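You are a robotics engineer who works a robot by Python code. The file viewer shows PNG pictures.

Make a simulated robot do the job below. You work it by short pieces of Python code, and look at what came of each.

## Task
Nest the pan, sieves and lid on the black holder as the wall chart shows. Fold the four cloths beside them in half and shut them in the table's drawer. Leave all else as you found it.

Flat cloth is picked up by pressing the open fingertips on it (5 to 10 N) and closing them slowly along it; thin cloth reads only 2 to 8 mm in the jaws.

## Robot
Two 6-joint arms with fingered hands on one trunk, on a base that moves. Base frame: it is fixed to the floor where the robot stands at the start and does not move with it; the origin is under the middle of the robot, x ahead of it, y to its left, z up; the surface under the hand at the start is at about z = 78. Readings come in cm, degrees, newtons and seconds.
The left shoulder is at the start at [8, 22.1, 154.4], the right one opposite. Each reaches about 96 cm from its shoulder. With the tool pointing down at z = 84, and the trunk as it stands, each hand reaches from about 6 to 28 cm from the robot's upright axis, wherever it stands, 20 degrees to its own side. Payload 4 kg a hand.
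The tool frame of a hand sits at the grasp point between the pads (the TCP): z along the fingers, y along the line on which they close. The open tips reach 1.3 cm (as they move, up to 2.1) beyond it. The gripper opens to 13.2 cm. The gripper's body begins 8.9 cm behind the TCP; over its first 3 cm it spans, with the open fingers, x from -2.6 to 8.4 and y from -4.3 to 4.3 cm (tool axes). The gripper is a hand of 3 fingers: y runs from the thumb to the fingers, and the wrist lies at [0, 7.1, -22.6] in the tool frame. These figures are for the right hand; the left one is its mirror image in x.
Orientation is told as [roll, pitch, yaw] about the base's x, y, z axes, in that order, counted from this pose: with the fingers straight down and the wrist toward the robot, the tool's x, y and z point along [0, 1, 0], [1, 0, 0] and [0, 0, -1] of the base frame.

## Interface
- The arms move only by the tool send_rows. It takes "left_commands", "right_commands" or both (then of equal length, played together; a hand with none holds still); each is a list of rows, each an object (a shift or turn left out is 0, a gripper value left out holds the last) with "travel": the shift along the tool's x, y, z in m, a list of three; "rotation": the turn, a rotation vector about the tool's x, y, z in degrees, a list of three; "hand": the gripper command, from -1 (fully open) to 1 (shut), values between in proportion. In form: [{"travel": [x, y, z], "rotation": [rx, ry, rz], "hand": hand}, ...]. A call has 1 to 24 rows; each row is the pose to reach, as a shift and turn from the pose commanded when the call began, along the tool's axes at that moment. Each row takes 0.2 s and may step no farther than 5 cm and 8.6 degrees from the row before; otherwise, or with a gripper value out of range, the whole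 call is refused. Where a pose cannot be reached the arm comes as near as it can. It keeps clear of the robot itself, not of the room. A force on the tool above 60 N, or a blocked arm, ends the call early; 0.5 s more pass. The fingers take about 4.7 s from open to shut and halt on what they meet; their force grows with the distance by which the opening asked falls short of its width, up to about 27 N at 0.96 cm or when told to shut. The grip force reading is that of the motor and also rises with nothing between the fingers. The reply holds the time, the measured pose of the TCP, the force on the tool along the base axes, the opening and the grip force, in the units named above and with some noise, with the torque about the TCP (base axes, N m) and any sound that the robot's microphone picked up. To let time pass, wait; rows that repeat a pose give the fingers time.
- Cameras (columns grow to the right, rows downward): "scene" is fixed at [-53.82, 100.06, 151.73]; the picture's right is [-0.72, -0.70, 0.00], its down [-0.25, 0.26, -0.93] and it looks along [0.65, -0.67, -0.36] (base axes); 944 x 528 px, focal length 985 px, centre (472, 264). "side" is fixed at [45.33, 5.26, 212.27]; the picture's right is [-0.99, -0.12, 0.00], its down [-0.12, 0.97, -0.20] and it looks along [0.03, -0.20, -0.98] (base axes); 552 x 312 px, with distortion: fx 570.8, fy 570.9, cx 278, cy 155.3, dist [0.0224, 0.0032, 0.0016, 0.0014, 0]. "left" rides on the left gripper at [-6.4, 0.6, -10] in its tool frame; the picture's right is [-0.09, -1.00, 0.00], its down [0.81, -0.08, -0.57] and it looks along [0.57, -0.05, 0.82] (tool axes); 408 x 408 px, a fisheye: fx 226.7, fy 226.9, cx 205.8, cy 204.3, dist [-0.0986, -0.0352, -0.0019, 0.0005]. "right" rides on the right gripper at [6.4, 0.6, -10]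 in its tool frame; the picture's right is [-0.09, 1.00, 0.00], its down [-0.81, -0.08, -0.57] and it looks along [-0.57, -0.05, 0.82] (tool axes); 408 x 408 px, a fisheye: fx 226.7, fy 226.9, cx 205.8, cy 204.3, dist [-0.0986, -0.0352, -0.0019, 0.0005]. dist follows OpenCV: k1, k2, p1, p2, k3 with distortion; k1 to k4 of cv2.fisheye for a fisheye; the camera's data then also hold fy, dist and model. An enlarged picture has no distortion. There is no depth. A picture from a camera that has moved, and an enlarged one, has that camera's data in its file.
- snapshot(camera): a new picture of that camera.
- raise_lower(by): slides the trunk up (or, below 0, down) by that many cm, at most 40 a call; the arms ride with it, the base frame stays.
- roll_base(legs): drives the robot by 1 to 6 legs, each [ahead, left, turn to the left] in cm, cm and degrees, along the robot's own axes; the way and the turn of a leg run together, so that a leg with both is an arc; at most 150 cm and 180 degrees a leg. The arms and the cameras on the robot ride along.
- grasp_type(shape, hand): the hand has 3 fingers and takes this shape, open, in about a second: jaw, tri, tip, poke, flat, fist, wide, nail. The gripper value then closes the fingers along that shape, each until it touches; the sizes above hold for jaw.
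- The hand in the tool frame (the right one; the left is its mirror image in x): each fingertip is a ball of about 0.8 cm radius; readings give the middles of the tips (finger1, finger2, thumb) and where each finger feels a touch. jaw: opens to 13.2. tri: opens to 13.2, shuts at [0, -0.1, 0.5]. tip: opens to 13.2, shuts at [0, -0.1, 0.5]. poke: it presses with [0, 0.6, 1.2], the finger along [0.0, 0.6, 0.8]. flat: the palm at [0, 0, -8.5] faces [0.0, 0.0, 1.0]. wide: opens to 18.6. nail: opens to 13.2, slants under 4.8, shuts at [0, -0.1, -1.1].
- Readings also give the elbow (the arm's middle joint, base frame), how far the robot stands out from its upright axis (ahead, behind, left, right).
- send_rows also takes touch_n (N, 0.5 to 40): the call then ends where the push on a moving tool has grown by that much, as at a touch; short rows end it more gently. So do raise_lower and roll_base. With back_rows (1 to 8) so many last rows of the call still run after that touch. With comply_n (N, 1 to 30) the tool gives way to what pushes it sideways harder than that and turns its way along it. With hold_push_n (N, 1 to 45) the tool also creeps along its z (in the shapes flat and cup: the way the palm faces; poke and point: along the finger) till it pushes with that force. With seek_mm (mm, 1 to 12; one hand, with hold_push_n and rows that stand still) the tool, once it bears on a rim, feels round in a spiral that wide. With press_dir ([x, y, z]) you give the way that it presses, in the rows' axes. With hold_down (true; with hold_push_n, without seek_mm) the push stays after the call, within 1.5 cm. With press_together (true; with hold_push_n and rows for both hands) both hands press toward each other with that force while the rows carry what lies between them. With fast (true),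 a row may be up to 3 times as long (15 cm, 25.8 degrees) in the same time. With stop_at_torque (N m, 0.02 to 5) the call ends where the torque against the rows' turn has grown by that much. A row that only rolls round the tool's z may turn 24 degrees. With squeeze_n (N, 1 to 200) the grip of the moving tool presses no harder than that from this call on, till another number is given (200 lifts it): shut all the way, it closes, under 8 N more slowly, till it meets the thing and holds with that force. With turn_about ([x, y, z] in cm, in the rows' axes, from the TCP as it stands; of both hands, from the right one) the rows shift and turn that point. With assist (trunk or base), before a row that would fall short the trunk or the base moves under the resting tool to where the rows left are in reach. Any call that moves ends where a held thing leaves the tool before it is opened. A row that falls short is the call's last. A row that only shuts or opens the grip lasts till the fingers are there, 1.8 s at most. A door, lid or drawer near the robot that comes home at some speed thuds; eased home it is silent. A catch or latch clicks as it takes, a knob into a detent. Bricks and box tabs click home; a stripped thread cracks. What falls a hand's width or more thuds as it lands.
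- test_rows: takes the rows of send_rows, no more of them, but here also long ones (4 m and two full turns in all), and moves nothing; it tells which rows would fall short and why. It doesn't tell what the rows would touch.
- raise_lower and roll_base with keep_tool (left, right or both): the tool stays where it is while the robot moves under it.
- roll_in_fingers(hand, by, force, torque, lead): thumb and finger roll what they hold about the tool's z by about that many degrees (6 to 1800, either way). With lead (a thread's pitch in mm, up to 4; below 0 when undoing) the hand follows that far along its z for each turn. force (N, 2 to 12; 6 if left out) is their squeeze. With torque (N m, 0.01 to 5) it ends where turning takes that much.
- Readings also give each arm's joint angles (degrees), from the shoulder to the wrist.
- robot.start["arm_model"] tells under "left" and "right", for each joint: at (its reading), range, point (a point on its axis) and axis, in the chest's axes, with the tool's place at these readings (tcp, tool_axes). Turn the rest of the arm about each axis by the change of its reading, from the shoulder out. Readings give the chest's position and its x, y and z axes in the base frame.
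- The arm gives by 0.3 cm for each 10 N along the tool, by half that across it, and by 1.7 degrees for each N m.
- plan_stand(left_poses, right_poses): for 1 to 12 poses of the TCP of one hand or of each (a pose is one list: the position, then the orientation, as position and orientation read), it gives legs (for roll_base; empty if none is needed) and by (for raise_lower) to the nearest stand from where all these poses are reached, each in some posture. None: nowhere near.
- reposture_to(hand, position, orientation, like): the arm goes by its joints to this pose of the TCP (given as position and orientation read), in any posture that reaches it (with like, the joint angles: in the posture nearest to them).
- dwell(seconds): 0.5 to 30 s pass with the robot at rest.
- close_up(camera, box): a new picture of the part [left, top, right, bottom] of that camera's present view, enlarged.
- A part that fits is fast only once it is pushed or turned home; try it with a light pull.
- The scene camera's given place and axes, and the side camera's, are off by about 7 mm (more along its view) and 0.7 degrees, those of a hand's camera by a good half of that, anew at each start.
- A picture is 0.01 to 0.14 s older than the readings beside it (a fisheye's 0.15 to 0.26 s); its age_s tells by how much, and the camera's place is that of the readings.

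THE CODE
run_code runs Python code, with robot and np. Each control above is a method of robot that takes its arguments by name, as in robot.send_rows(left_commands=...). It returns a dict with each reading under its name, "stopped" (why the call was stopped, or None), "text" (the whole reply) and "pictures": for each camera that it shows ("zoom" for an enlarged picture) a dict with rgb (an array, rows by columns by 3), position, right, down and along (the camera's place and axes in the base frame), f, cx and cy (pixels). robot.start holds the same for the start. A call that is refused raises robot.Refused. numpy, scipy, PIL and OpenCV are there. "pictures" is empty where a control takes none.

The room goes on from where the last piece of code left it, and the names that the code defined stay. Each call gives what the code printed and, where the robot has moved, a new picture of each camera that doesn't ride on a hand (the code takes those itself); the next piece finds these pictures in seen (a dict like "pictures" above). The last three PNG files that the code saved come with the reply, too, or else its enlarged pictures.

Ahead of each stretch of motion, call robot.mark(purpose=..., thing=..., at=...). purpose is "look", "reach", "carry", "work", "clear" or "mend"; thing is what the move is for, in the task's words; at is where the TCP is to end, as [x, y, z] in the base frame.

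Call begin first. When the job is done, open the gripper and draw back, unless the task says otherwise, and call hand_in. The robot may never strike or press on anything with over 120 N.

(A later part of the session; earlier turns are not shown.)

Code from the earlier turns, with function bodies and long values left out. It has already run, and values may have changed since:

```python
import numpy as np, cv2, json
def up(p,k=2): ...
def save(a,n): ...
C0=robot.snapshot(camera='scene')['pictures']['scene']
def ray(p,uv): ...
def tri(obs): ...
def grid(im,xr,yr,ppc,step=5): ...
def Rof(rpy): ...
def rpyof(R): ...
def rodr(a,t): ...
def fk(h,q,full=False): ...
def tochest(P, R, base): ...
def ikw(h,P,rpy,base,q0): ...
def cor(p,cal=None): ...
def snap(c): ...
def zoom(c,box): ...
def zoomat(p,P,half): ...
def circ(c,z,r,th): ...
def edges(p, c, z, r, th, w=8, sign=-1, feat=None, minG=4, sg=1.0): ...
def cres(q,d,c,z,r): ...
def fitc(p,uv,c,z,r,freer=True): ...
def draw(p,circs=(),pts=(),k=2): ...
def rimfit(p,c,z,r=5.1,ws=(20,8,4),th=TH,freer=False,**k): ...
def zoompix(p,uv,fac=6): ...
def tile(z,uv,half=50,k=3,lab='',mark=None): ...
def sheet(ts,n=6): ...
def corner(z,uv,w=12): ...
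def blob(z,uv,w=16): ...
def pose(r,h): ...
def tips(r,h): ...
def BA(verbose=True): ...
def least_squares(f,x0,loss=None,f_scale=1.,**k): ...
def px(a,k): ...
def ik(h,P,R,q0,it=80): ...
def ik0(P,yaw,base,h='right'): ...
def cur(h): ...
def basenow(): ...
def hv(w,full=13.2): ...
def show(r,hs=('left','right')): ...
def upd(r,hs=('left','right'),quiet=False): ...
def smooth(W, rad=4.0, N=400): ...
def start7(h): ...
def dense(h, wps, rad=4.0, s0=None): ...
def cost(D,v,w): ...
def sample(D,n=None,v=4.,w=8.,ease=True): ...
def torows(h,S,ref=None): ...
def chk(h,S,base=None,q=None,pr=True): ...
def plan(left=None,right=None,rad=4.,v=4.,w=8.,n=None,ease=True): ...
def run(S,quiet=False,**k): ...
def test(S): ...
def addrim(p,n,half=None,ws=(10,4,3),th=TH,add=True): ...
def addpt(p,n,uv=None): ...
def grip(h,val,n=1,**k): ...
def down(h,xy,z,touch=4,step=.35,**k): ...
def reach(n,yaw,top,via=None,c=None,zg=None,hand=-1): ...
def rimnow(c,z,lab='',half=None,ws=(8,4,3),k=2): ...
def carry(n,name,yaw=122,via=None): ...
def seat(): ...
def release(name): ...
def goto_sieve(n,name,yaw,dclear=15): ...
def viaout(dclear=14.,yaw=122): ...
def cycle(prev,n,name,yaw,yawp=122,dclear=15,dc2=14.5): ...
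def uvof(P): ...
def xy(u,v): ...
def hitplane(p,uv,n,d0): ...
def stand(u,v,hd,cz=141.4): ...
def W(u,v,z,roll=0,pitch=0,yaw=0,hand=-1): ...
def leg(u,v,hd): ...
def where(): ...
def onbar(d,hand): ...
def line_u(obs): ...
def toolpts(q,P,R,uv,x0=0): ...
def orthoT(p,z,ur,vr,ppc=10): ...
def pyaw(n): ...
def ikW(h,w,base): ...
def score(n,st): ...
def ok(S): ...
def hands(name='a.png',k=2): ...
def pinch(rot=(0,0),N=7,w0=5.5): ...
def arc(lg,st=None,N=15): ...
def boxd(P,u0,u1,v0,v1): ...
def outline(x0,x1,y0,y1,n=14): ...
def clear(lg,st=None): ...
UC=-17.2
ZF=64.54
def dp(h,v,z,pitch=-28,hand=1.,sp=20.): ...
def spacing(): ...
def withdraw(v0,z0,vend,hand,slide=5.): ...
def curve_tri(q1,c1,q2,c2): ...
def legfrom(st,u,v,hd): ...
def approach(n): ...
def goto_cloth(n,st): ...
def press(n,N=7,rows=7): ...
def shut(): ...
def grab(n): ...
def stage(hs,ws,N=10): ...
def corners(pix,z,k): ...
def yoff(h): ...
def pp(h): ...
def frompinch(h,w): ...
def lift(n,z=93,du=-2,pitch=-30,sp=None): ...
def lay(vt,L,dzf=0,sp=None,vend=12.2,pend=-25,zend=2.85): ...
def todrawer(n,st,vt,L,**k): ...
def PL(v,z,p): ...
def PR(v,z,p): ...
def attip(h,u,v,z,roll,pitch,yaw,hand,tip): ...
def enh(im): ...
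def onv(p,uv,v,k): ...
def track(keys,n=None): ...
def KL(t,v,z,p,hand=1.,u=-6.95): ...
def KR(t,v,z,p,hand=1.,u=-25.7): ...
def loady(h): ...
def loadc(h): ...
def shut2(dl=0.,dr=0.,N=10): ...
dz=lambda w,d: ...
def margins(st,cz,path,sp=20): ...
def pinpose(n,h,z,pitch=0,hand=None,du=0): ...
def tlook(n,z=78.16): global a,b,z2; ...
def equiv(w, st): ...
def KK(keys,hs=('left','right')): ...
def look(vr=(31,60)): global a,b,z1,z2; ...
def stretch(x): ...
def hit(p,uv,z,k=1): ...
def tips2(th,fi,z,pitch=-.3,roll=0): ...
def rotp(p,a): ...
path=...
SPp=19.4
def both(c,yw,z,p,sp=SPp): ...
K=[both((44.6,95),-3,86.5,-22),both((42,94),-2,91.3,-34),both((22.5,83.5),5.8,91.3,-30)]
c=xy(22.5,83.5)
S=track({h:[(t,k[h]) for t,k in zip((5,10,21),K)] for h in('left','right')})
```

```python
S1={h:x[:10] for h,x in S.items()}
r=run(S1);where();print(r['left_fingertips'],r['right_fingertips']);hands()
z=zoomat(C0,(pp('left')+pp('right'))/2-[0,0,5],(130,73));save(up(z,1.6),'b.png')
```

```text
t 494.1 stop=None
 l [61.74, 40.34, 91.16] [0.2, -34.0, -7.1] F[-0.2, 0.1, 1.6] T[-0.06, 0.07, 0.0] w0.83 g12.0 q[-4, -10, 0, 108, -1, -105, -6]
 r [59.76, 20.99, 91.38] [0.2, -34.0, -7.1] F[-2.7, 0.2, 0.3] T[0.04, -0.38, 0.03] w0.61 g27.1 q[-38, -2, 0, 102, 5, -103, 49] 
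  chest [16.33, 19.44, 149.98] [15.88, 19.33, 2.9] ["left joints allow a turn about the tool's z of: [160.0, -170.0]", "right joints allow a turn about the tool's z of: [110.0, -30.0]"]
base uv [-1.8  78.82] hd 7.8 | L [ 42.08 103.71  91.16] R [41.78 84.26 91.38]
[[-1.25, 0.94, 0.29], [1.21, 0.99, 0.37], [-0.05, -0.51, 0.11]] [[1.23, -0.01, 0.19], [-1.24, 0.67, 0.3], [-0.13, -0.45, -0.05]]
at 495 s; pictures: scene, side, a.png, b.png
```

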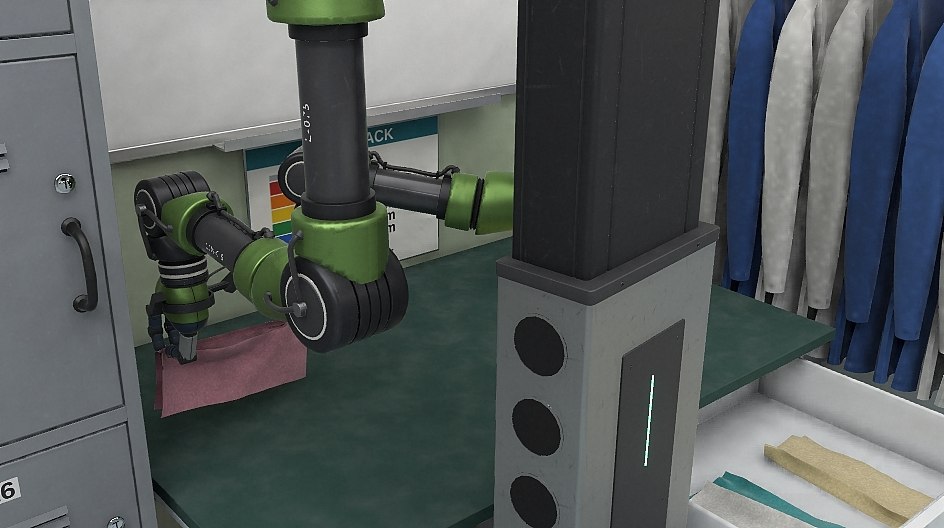

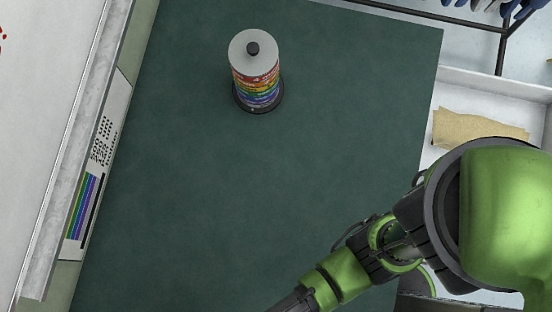

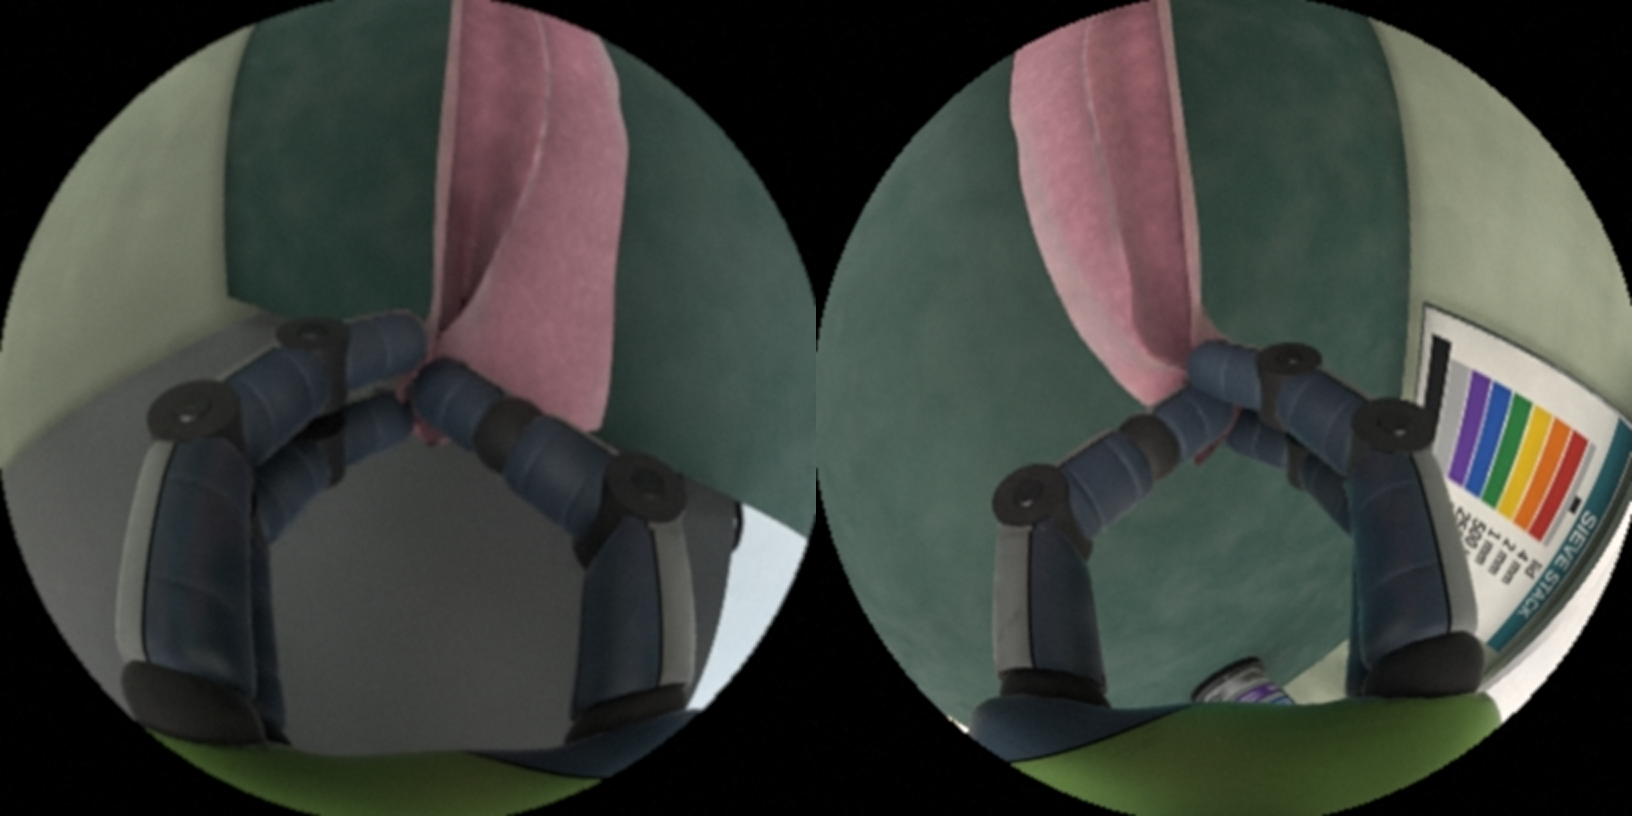

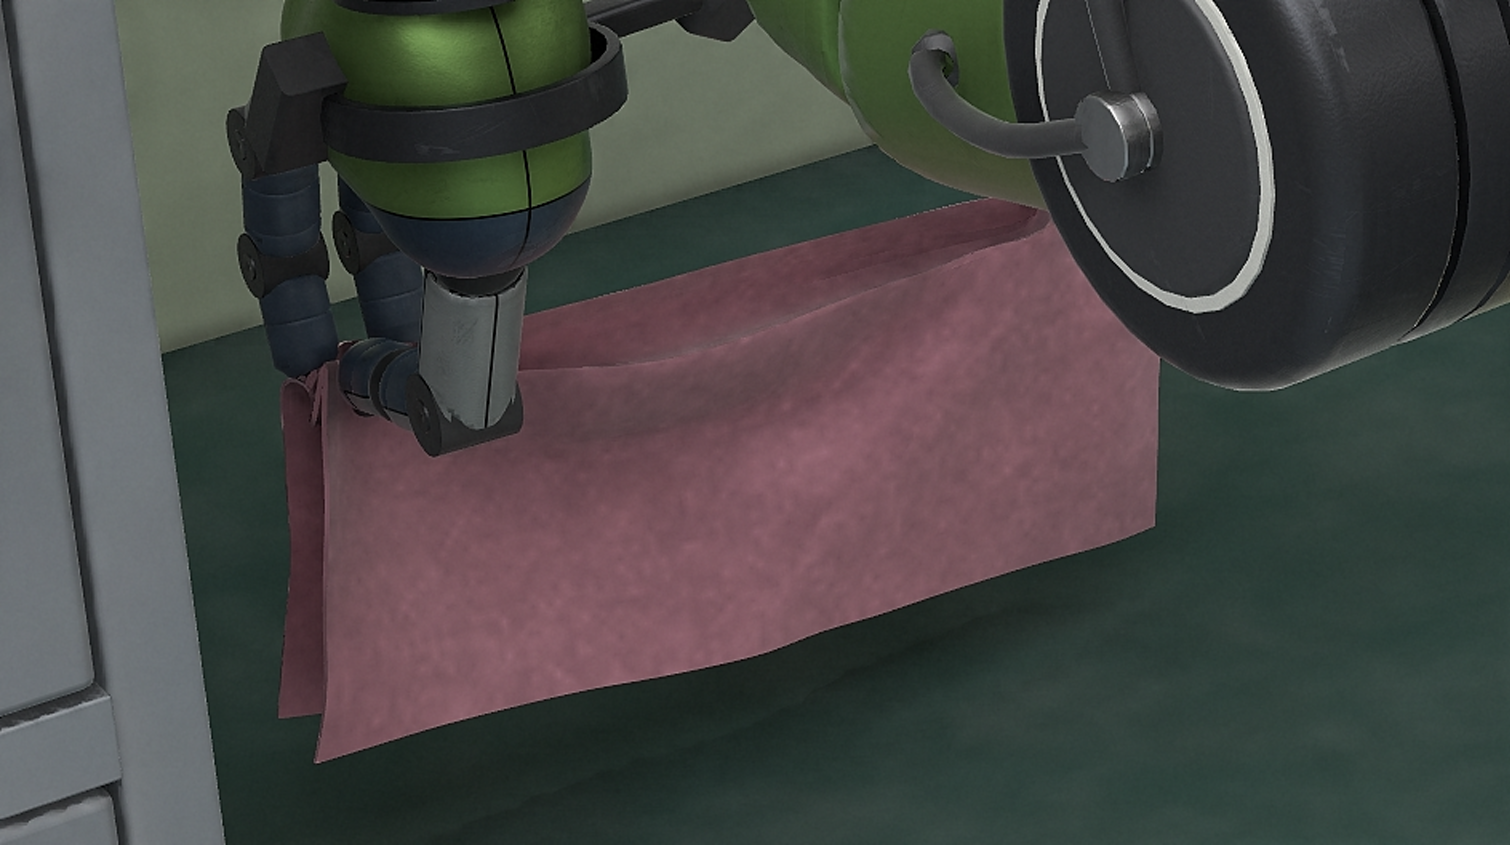

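```python
for uv,v in[((279,717),107),((316,763),107.3),((1155,526),83),((760,655),95)]: print(onv(z,uv,v,1.6))
c=xy(UC,31.3);robot.mark(purpose='carry',thing='pink cloth',at=[float(c[0]),float(c[1]),ZF+2.8])
K2=both((22.5,83.5),5.8,91.3,-30)
S=plan(left=[K2['left']],right=[K2['right']],v=2.2,w=5)
for h in S: chk(h,S[h])
print(np.round(np.linalg.norm(S['left'][:,:3]-S['right'][:,:3],axis=1),2))
if ok(S):
    r=run(S);where();print(r['left_fingertips'],r['right_fingertips'],r['left_elbow'],r['right_elbow'])
    for t in((-18.5,62.5,-88),(-19.5,62.5,-87),(-17.5,62.5,-90)): clear(leg(*t))
    l1=leg(-15,70,-70);clear(l1);print(arc(l1)[-1])
```

```text
[[ 42.18 107.    82.59]]
[[ 39.45 107.3   82.66]]
[[41.61 83.   79.76]]
[[40.98 95.   80.46]]
left margins [10, 10, 10, 10, 11, 11, 12, 12, 13, 14, 15, 16] [-44. -35.   0. 127.   7. -99.  43.]
right margins [12, 11, 11, 11, 11, 12, 12, 13, 13, 14, 15, 16] [-51. -32.   0. 125.   8. -99.  54.]
[19.44 19.43 19.41 19.4  19.39 19.39 19.38 19.38 19.39 19.39 19.4  19.4 ]
every row is in reach
t 498.9 stop=None
 l [40.15, 31.55, 91.17] [0.0, -30.1, 1.0] F[-0.3, 0.6, 1.7] T[-0.12, 0.07, -0.03] w0.83 g12.5 q[-44, -35, 0, 127, 7, -99, 43]
 r [40.58, 12.17, 91.34] [0.0, -30.1, 0.7] F[-2.7, 0.1, -0.4] T[0.03, -0.43, -0.01] w0.61 g27.3 q[-52, -32, 0, 126, 8, -99, 55] 
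  chest [16.17, 19.39, 149.98] [15.89, 19.33, 2.9] ["left joints allow a turn about the tool's z of: [50.0, -100.0]", "right joints allow a turn about the tool's z of: [90.0, -30.0]"]
base uv [-1.79 78.82] hd 7.8 | L [21.33 93.09 91.17] R [23.43 73.82 91.34]
[[-1.25, 0.94, 0.29], [1.1, 0.89, 0.38], [-0.05, -0.51, 0.11]] [[1.23, -0.01, 0.19], [-1.24, 0.67, 0.3], [-0.13, -0.45, -0.05]] [9.1, 54.0, 117.1] [15.6, -16.0, 116.3]
leg [ -2.6 -26.2 -95.9] clear col-drawer 2.9 col-table 2.2 base-leg 2.0 hand-stack 32.7 hand-locker 22.2
leg [ -3.7 -26.8 -94.9] clear col-drawer 2.6 col-table 3.0 base-leg 2.0 hand-stack 33.2 hand-locker 22.2
leg [ -1.3 -25.6 -97.9] clear col-drawer 3.2 col-table 1.3 base-leg 2.0 hand-stack 32.2 hand-locker 22.2
leg [ -7.3 -15.5 -77.9] clear col-drawer 5.2 col-table 4.3 base-leg 2.0 hand-stack 36.4 hand-locker 22.2
[-15.  70. -70.]
at 499 s; pictures: scene, side
```

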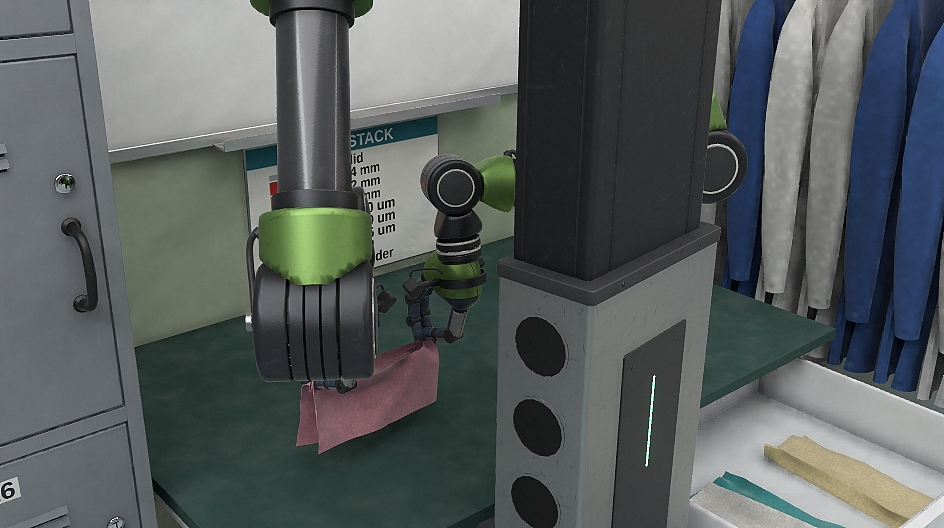

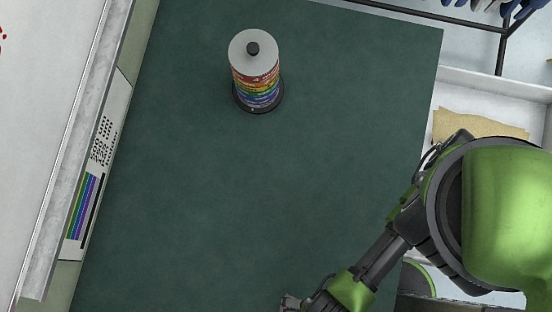

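```python
def leg_from(st,t):
    D=np.array(t[:2],float)-st[:2];th=np.radians(t[2]-st[2]);c,s_=np.cos(np.radians(st[2])),np.sin(np.radians(st[2]));d=np.array([c*D[0]+s_*D[1],-s_*D[0]+c*D[1]])
    if abs(th)>1e-3: d=np.linalg.solve(np.array([[np.sin(th),-(1-np.cos(th))],[1-np.cos(th),np.sin(th)]])/th,d)
    return [float(d[0]),float(d[1]),float(np.degrees(th))]
m=(-16,70,-72);l1=leg(*m);l2=leg_from(m,(-18.5,62.5,-88));clear(l1);clear(l2,m)
r=upd(robot.roll_base(legs=[l1,l2]));where();print(r['text'].split('\n')[-1],r['left_fingertips'],r['right_fingertips']);hands()
z2=zoom('scene',[700,300,944,528]);save(up(z2,1.6),'b.png')
```

```text
leg [ -8.  -16.3 -79.9] clear col-drawer 5.2 col-table 4.6 base-leg 2.0 hand-stack 36.5 hand-locker 22.2
leg [  7.   -3.8 -16. ] clear col-drawer 7.9 col-table 5.5 base-leg 16.7 hand-stack 41.6 hand-locker 69.4
t 504.3 stop=None
 l [7.44, -20.82, 91.13] [0.0, -30.1, -95.2] F[-0.1, 1.2, 1.0] T[-0.11, 0.08, 0.01] w0.83 g11.9 q[-44, -35, 0, 127, 7, -99, 42]
 r [-11.9, -19.11, 91.34] [0.1, -30.0, -95.5] F[0.7, 2.8, 0.0] T[-0.44, 0.02, 0.01] w0.61 g27.1 q[-52, -32, 0, 126, 8, -99, 55] 
  chest [-2.11, 4.36, 149.98] [-2.21, 4.48, -93.2] []
base uv [-18.54  62.46] hd -88.2 | L [-6.74 38.09 91.13] R [-26.16  38.13  91.34]
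chest axes: [[-0.0575, -0.9983, -0.0009], [0.9983, -0.0575, 0.0006], [-0.0007, -0.0008, 1.0]] [[-1.25, 0.94, 0.29], [1.21, 0.92, 0.29], [-0.05, -0.51, 0.11]] [[1.18, -0.02, 0.12], [-1.24, 0.67, 0.3], [-0.07, -0.51, -0.04]]
at 505 s; pictures: scene, side, a.png, b.png
```

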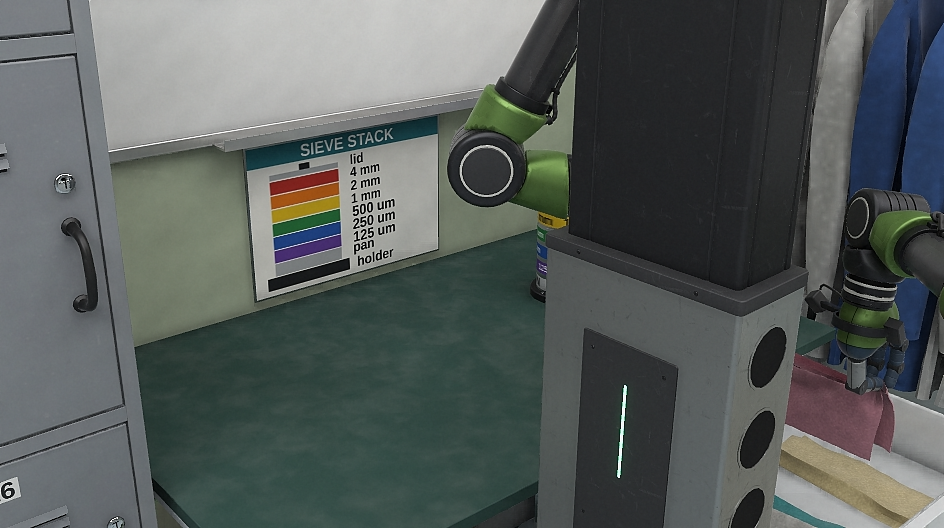

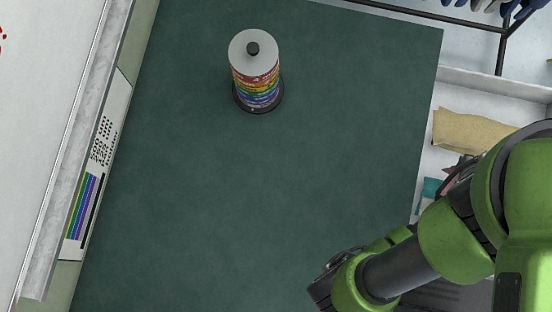

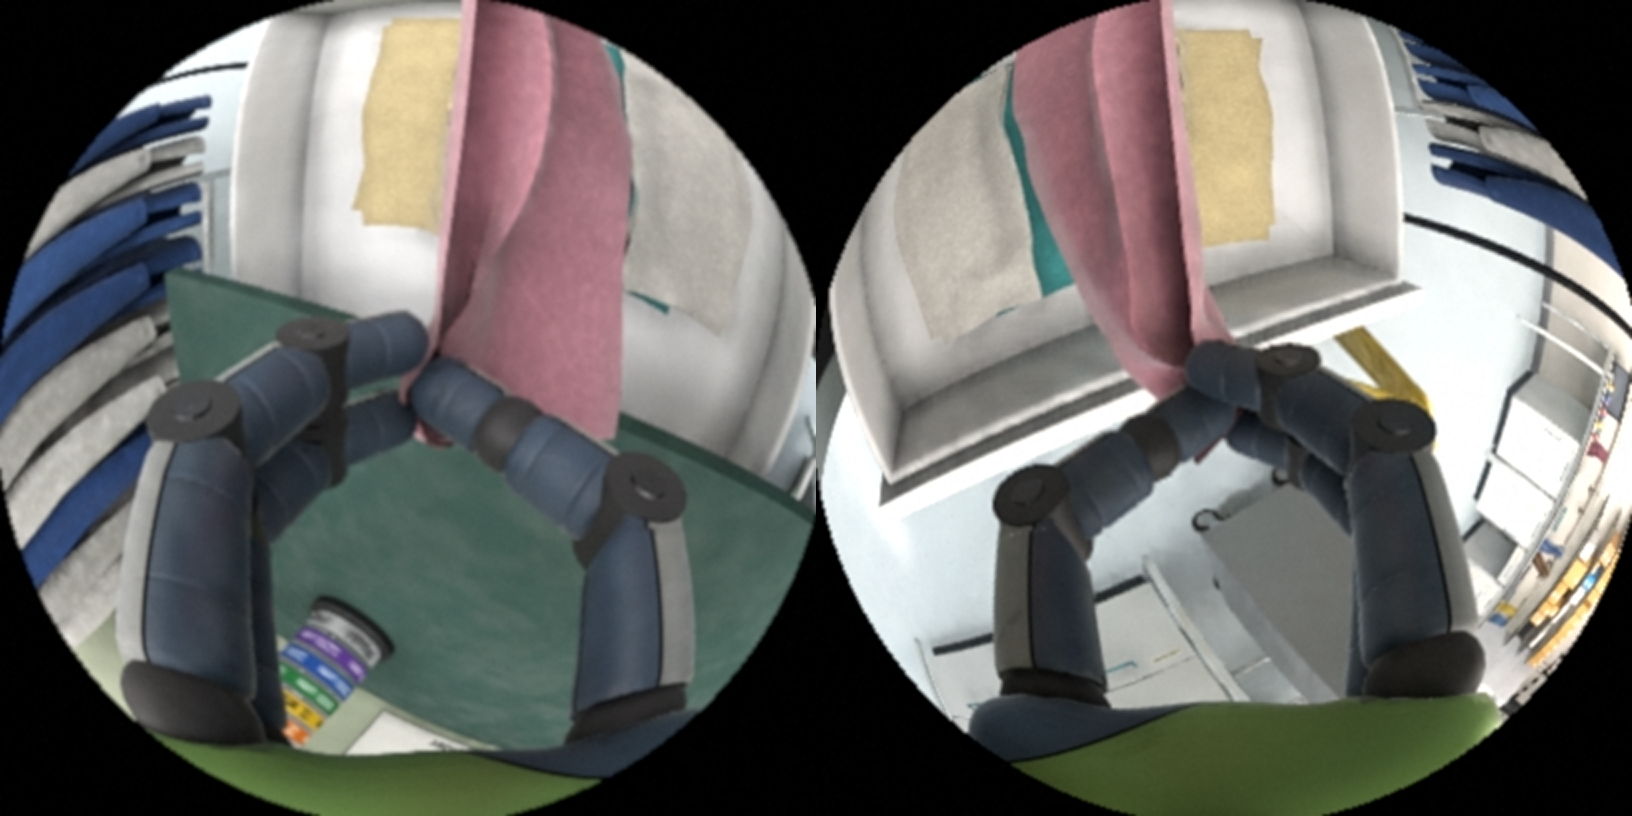

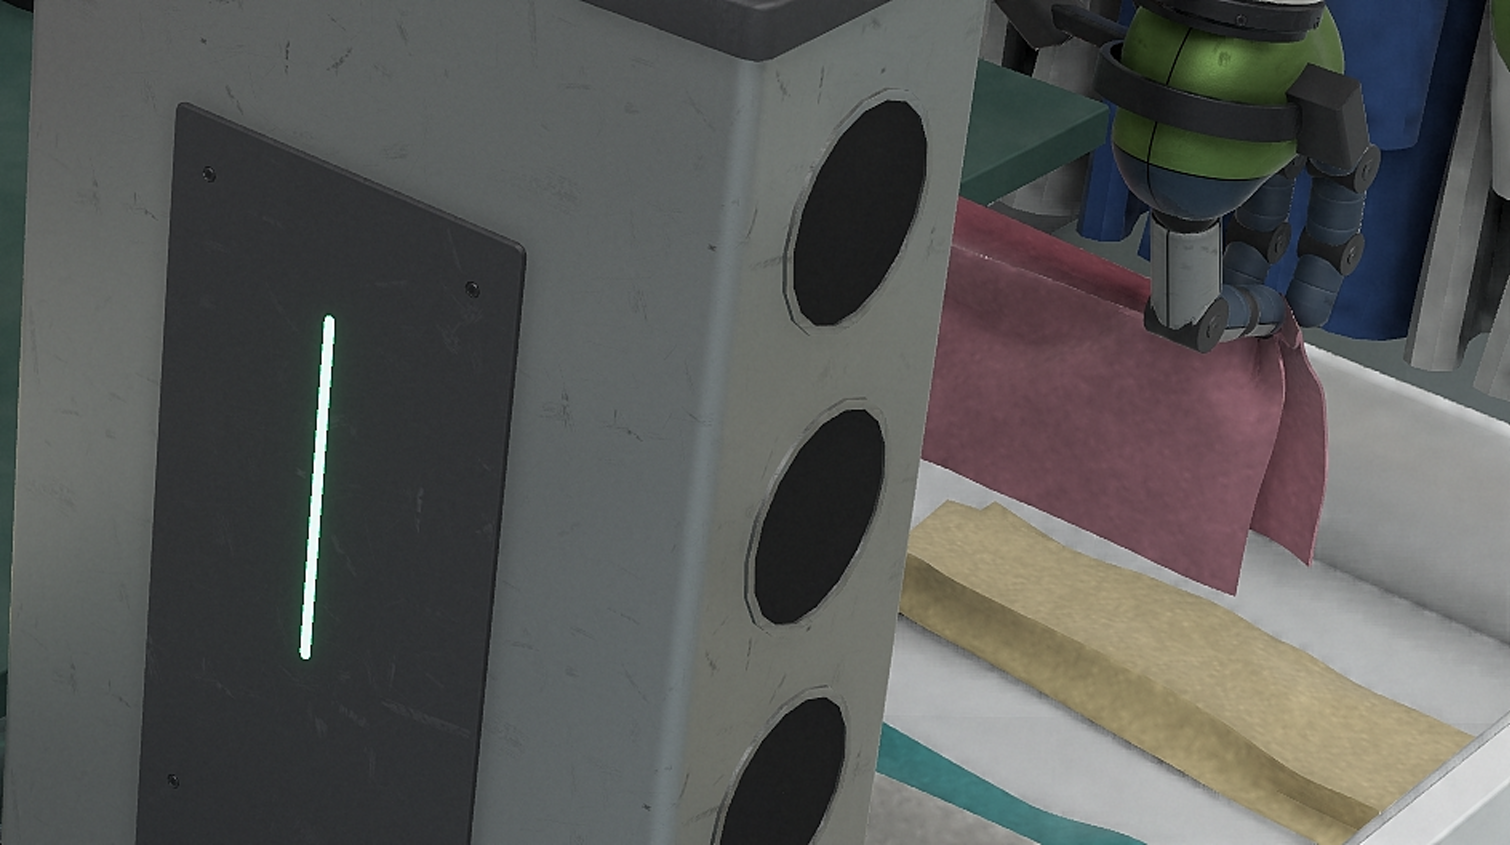

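```python
def onu(p,uv,u,k):
    q=cor(p);d=ray(q,np.array(uv,float).reshape(-1,2)/k);o=np.array(q['position'],float);P0=np.r_[xy(u,0),0];U3=np.r_[xy(1,0)-xy(0,0),0];t=((P0-o)@U3)/(d@U3);return uvof(o+d*t[:,None])
for u in(-27.5,-28.5,-29.5): print(u,np.round(onu(z2,[(1236,595),(1311,567),(1287,303),(1300,345)],u,1.6),1).tolist())
print(uvof(pp('right')),uvof(pp('left')))
```

```text
-27.5 [[-27.5, 39.1, 80.4], [-27.5, 33.3, 79.2], [-27.5, 39.3, 92.3], [-27.5, 37.7, 90.0]]
-28.5 [[-28.5, 41.4, 81.9], [-28.5, 35.7, 80.7], [-28.5, 41.6, 93.5], [-28.5, 40.0, 91.3]]
-29.5 [[-29.5, 43.7, 83.3], [-29.5, 38.1, 82.2], [-29.5, 43.8, 94.7], [-29.5, 42.3, 92.5]]
[[-26.16  38.21  91.29]] [[-6.74 37.91 91.24]]
at 505 s; pictures: none, as the robot has not moved
```

```python
SP=19.4;uL,uR=UC+.4+SP/2,UC+.4-SP/2
def KP(keys):
    # (t,v,h_left,h_right,pitch[,hand])
    return {h:[(k[0],W(uL if h=='left' else uR,k[1]+(.15 if h=='left' else 0),ZF+k[2 if h=='left' else 3],0,k[4],-90,1. if len(k)<6 else k[5])) for k in keys] for h in('left','right')}
S=track(KP([(5,42.2,20,21.2,-22),(10,44.3,12.9,14.8,-7)]))
if ok(S):
    r=run(S);where();print(r['left_fingertips'],r['right_fingertips']);hands()
    z2=zoom('scene',[740,400,944,528]);save(up(z2,1.6),'b.png')
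```

```text
left margins [18, 19, 20, 20, 20, 20, 20, 18, 17, 15] [ -38.  -26.    0.   98.   19. -100.   35.]
right margins [17, 18, 19, 20, 20, 20, 19, 18, 17, 15] [ -43.  -26.    0.  102.   23. -100.   44.]
every row is in reach
t 507.7 stop=None
 l [7.68, -14.47, 77.47] [0.0, -7.1, -95.1] F[-1.2, 0.3, 0.8] T[-0.04, -0.1, 0.03] w0.80 g12.3 q[-38, -26, 0, 99, 19, -100, 35]
 r [-11.64, -12.91, 79.34] [0.1, -6.9, -95.1] F[0.4, 1.0, -0.5] T[-0.18, -0.02, -0.01] w0.61 g26.8 q[-43, -26, 0, 102, 23, -100, 44] 
  chest [-2.02, 4.4, 149.98] [-2.21, 4.49, -93.2] ["left joints allow a turn about the tool's z of: [220.0, -110.0]", "right joints allow a turn about the tool's z of: [100.0, -230.0]"]
base uv [-18.54  62.47] hd -88.2 | L [-7.05 44.44 77.47] R [-26.43  44.32  79.34]
[[-1.25, 0.94, 0.29], [1.21, 0.92, 0.29], [-0.05, -0.51, 0.11]] [[1.18, -0.02, 0.12], [-1.24, 0.67, 0.3], [-0.07, -0.51, -0.04]]
at 508 s; pictures: scene, side, a.png, b.png
```

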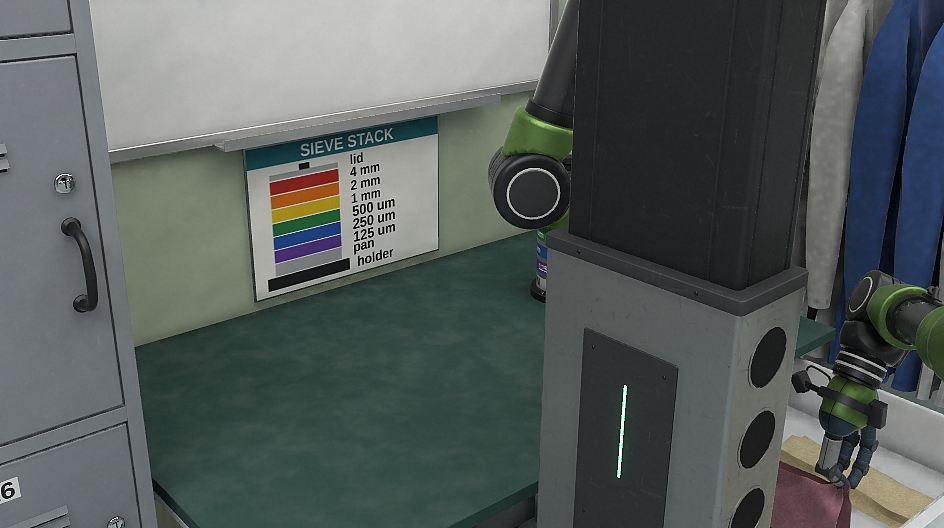

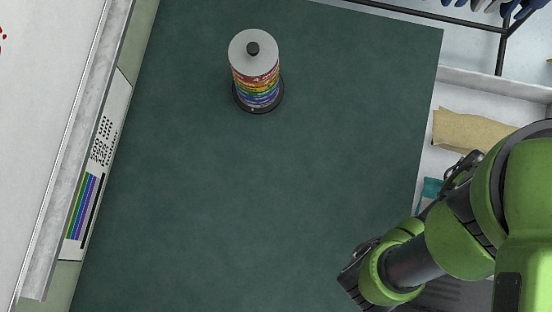

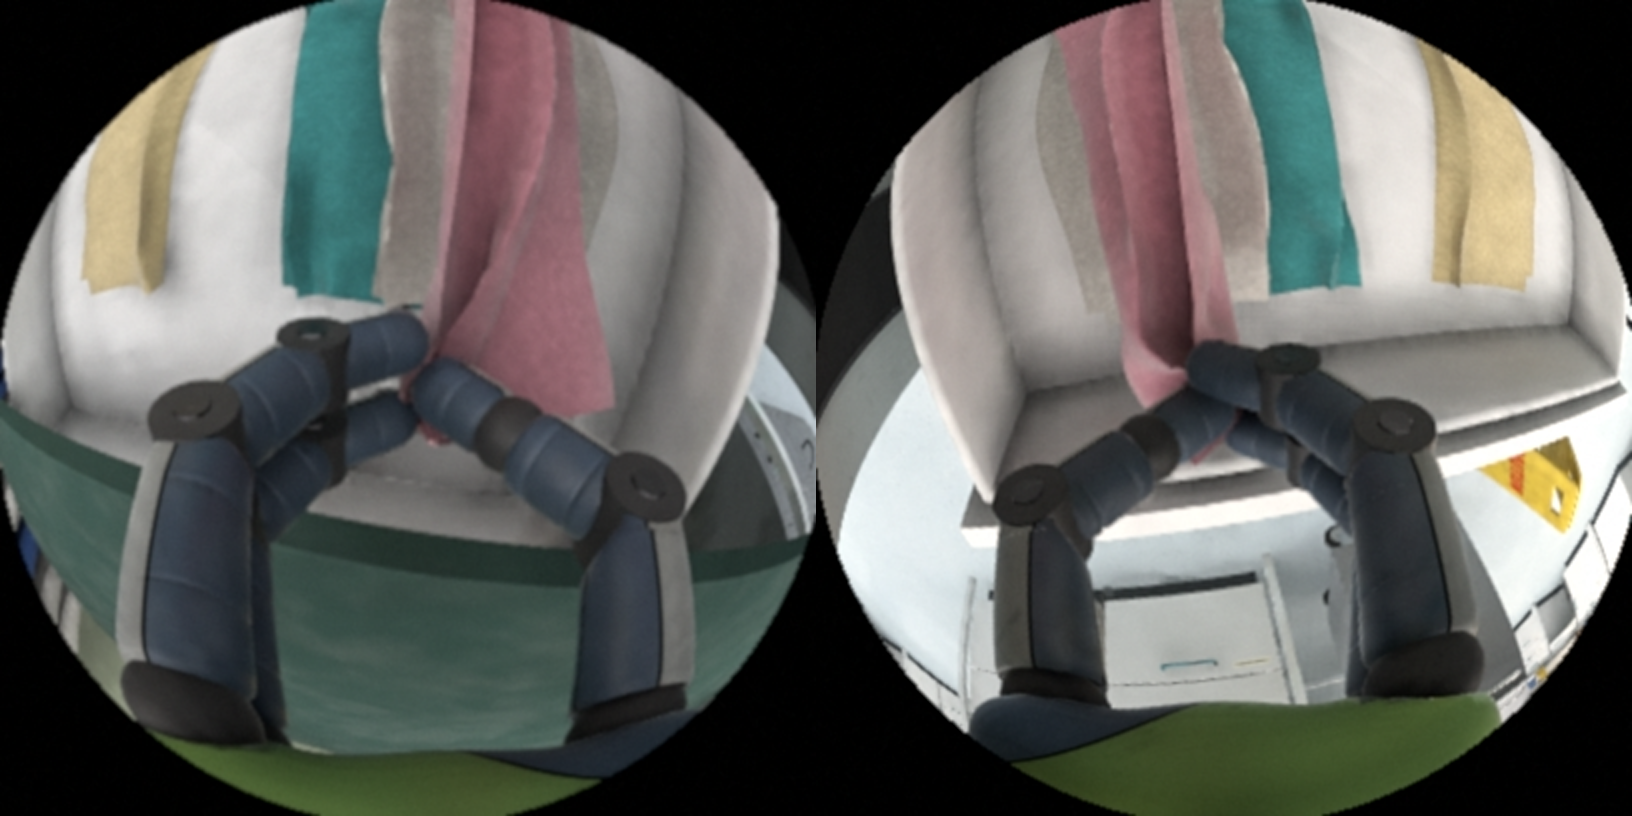

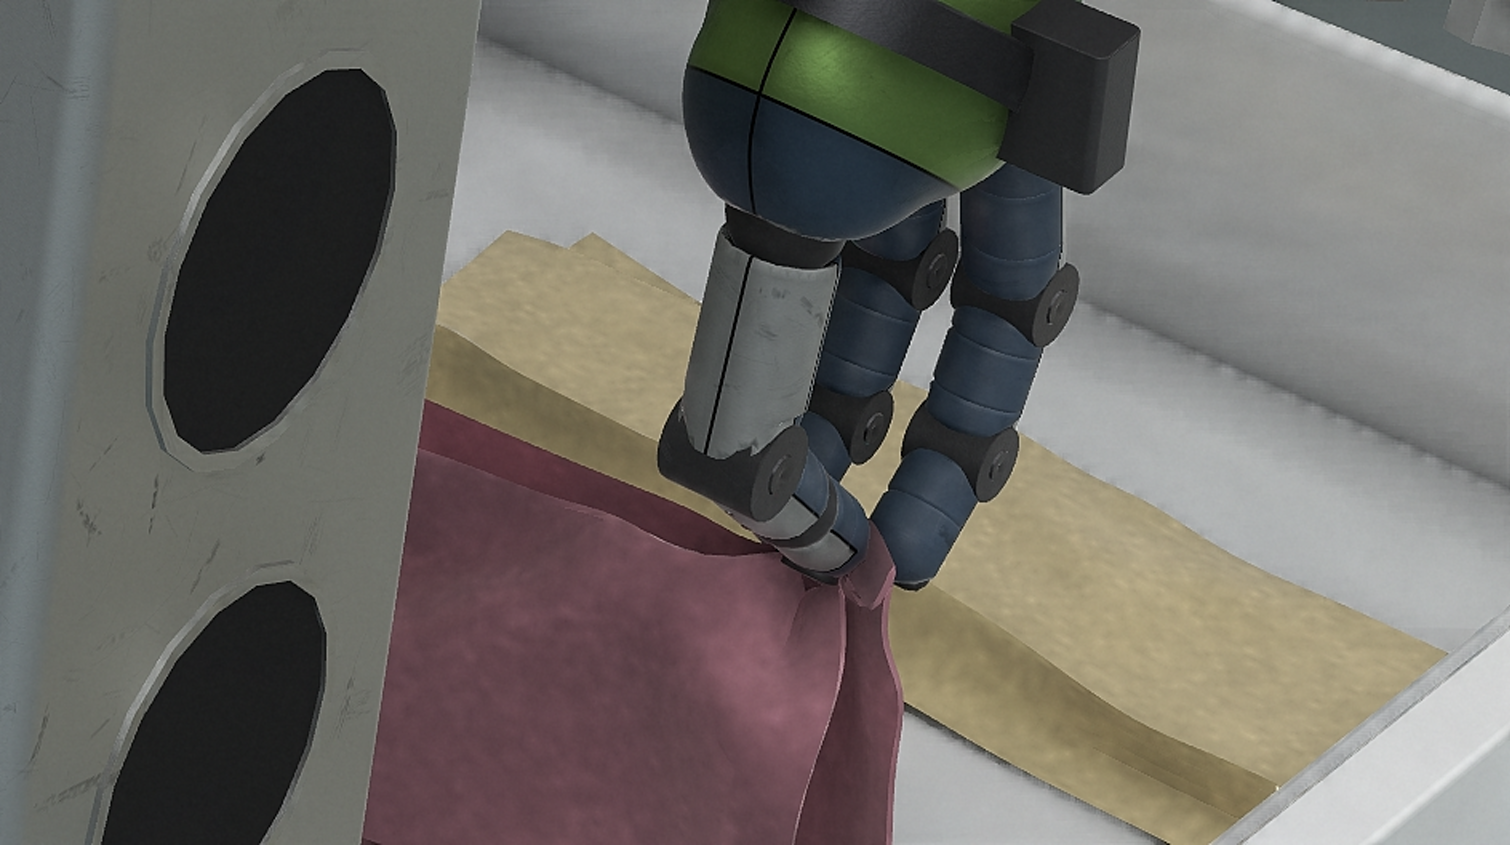

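```python
S=track(KP([(3,43.9,11.2,13.1,-3),(5,42.3,10.3,12.2,0),(8,39.6,9.1,10.9,2),(11,36.6,7.3,8.7,4),(15,33.4,4.7,5.3,5),(18,31.5,2.8,2.9,5)]))
if ok(S):
    r=run(S);where();print(r['left_fingertips'],r['right_fingertips']);look((22,51))
    z2=zoom('scene',[740,400,944,528]);save(up(z2,1.6),'c.png')
```

```text
left margins [15, 14, 13, 12, 10, 10, 9, 9, 9, 9, 10, 11, 12, 13, 15, 17, 19, 21] [-21.  10.   0.  40.  13. -94.  15.]
right margins [14, 14, 13, 11, 10, 9, 8, 8, 8, 8, 9, 10, 11, 13, 15, 17, 19, 21] [-22.  10.   0.  42.  16. -94.  18.]
every row is in reach
t 512.5 stop=None
 l [6.57, -27.15, 67.28] [-0.1, 5.1, -94.9] F[-1.7, 0.1, 0.1] T[-0.01, -0.15, -0.03] w0.80 g12.4 q[-20, 10, 0, 42, 13, -94, 14]
 r [-12.86, -25.7, 67.46] [-0.1, 4.9, -95.0] F[0.8, 0.1, -0.6] T[-0.02, 0.0, 0.02] w0.61 g26.8 q[-22, 9, 0, 43, 16, -94, 18] 
  chest [-2.02, 4.26, 149.98] [-2.21, 4.49, -93.2] ["left joints allow a turn about the tool's z of: [190.0, -140.0]", "right joints allow a turn about the tool's z of: [140.0, -190.0]"]
base uv [-18.54  62.47] hd -88.2 | L [-7.06 31.71 67.28] R [-26.55  31.48  67.46]
[[-1.22, 0.83, 0.37], [1.21, 0.92, 0.29], [-0.05, -0.51, 0.11]] [[1.18, -0.02, 0.12], [-1.24, 0.67, 0.3], [-0.07, -0.51, -0.04]]
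at 513 s; pictures: scene, side, a.png, b.png, c.png
```

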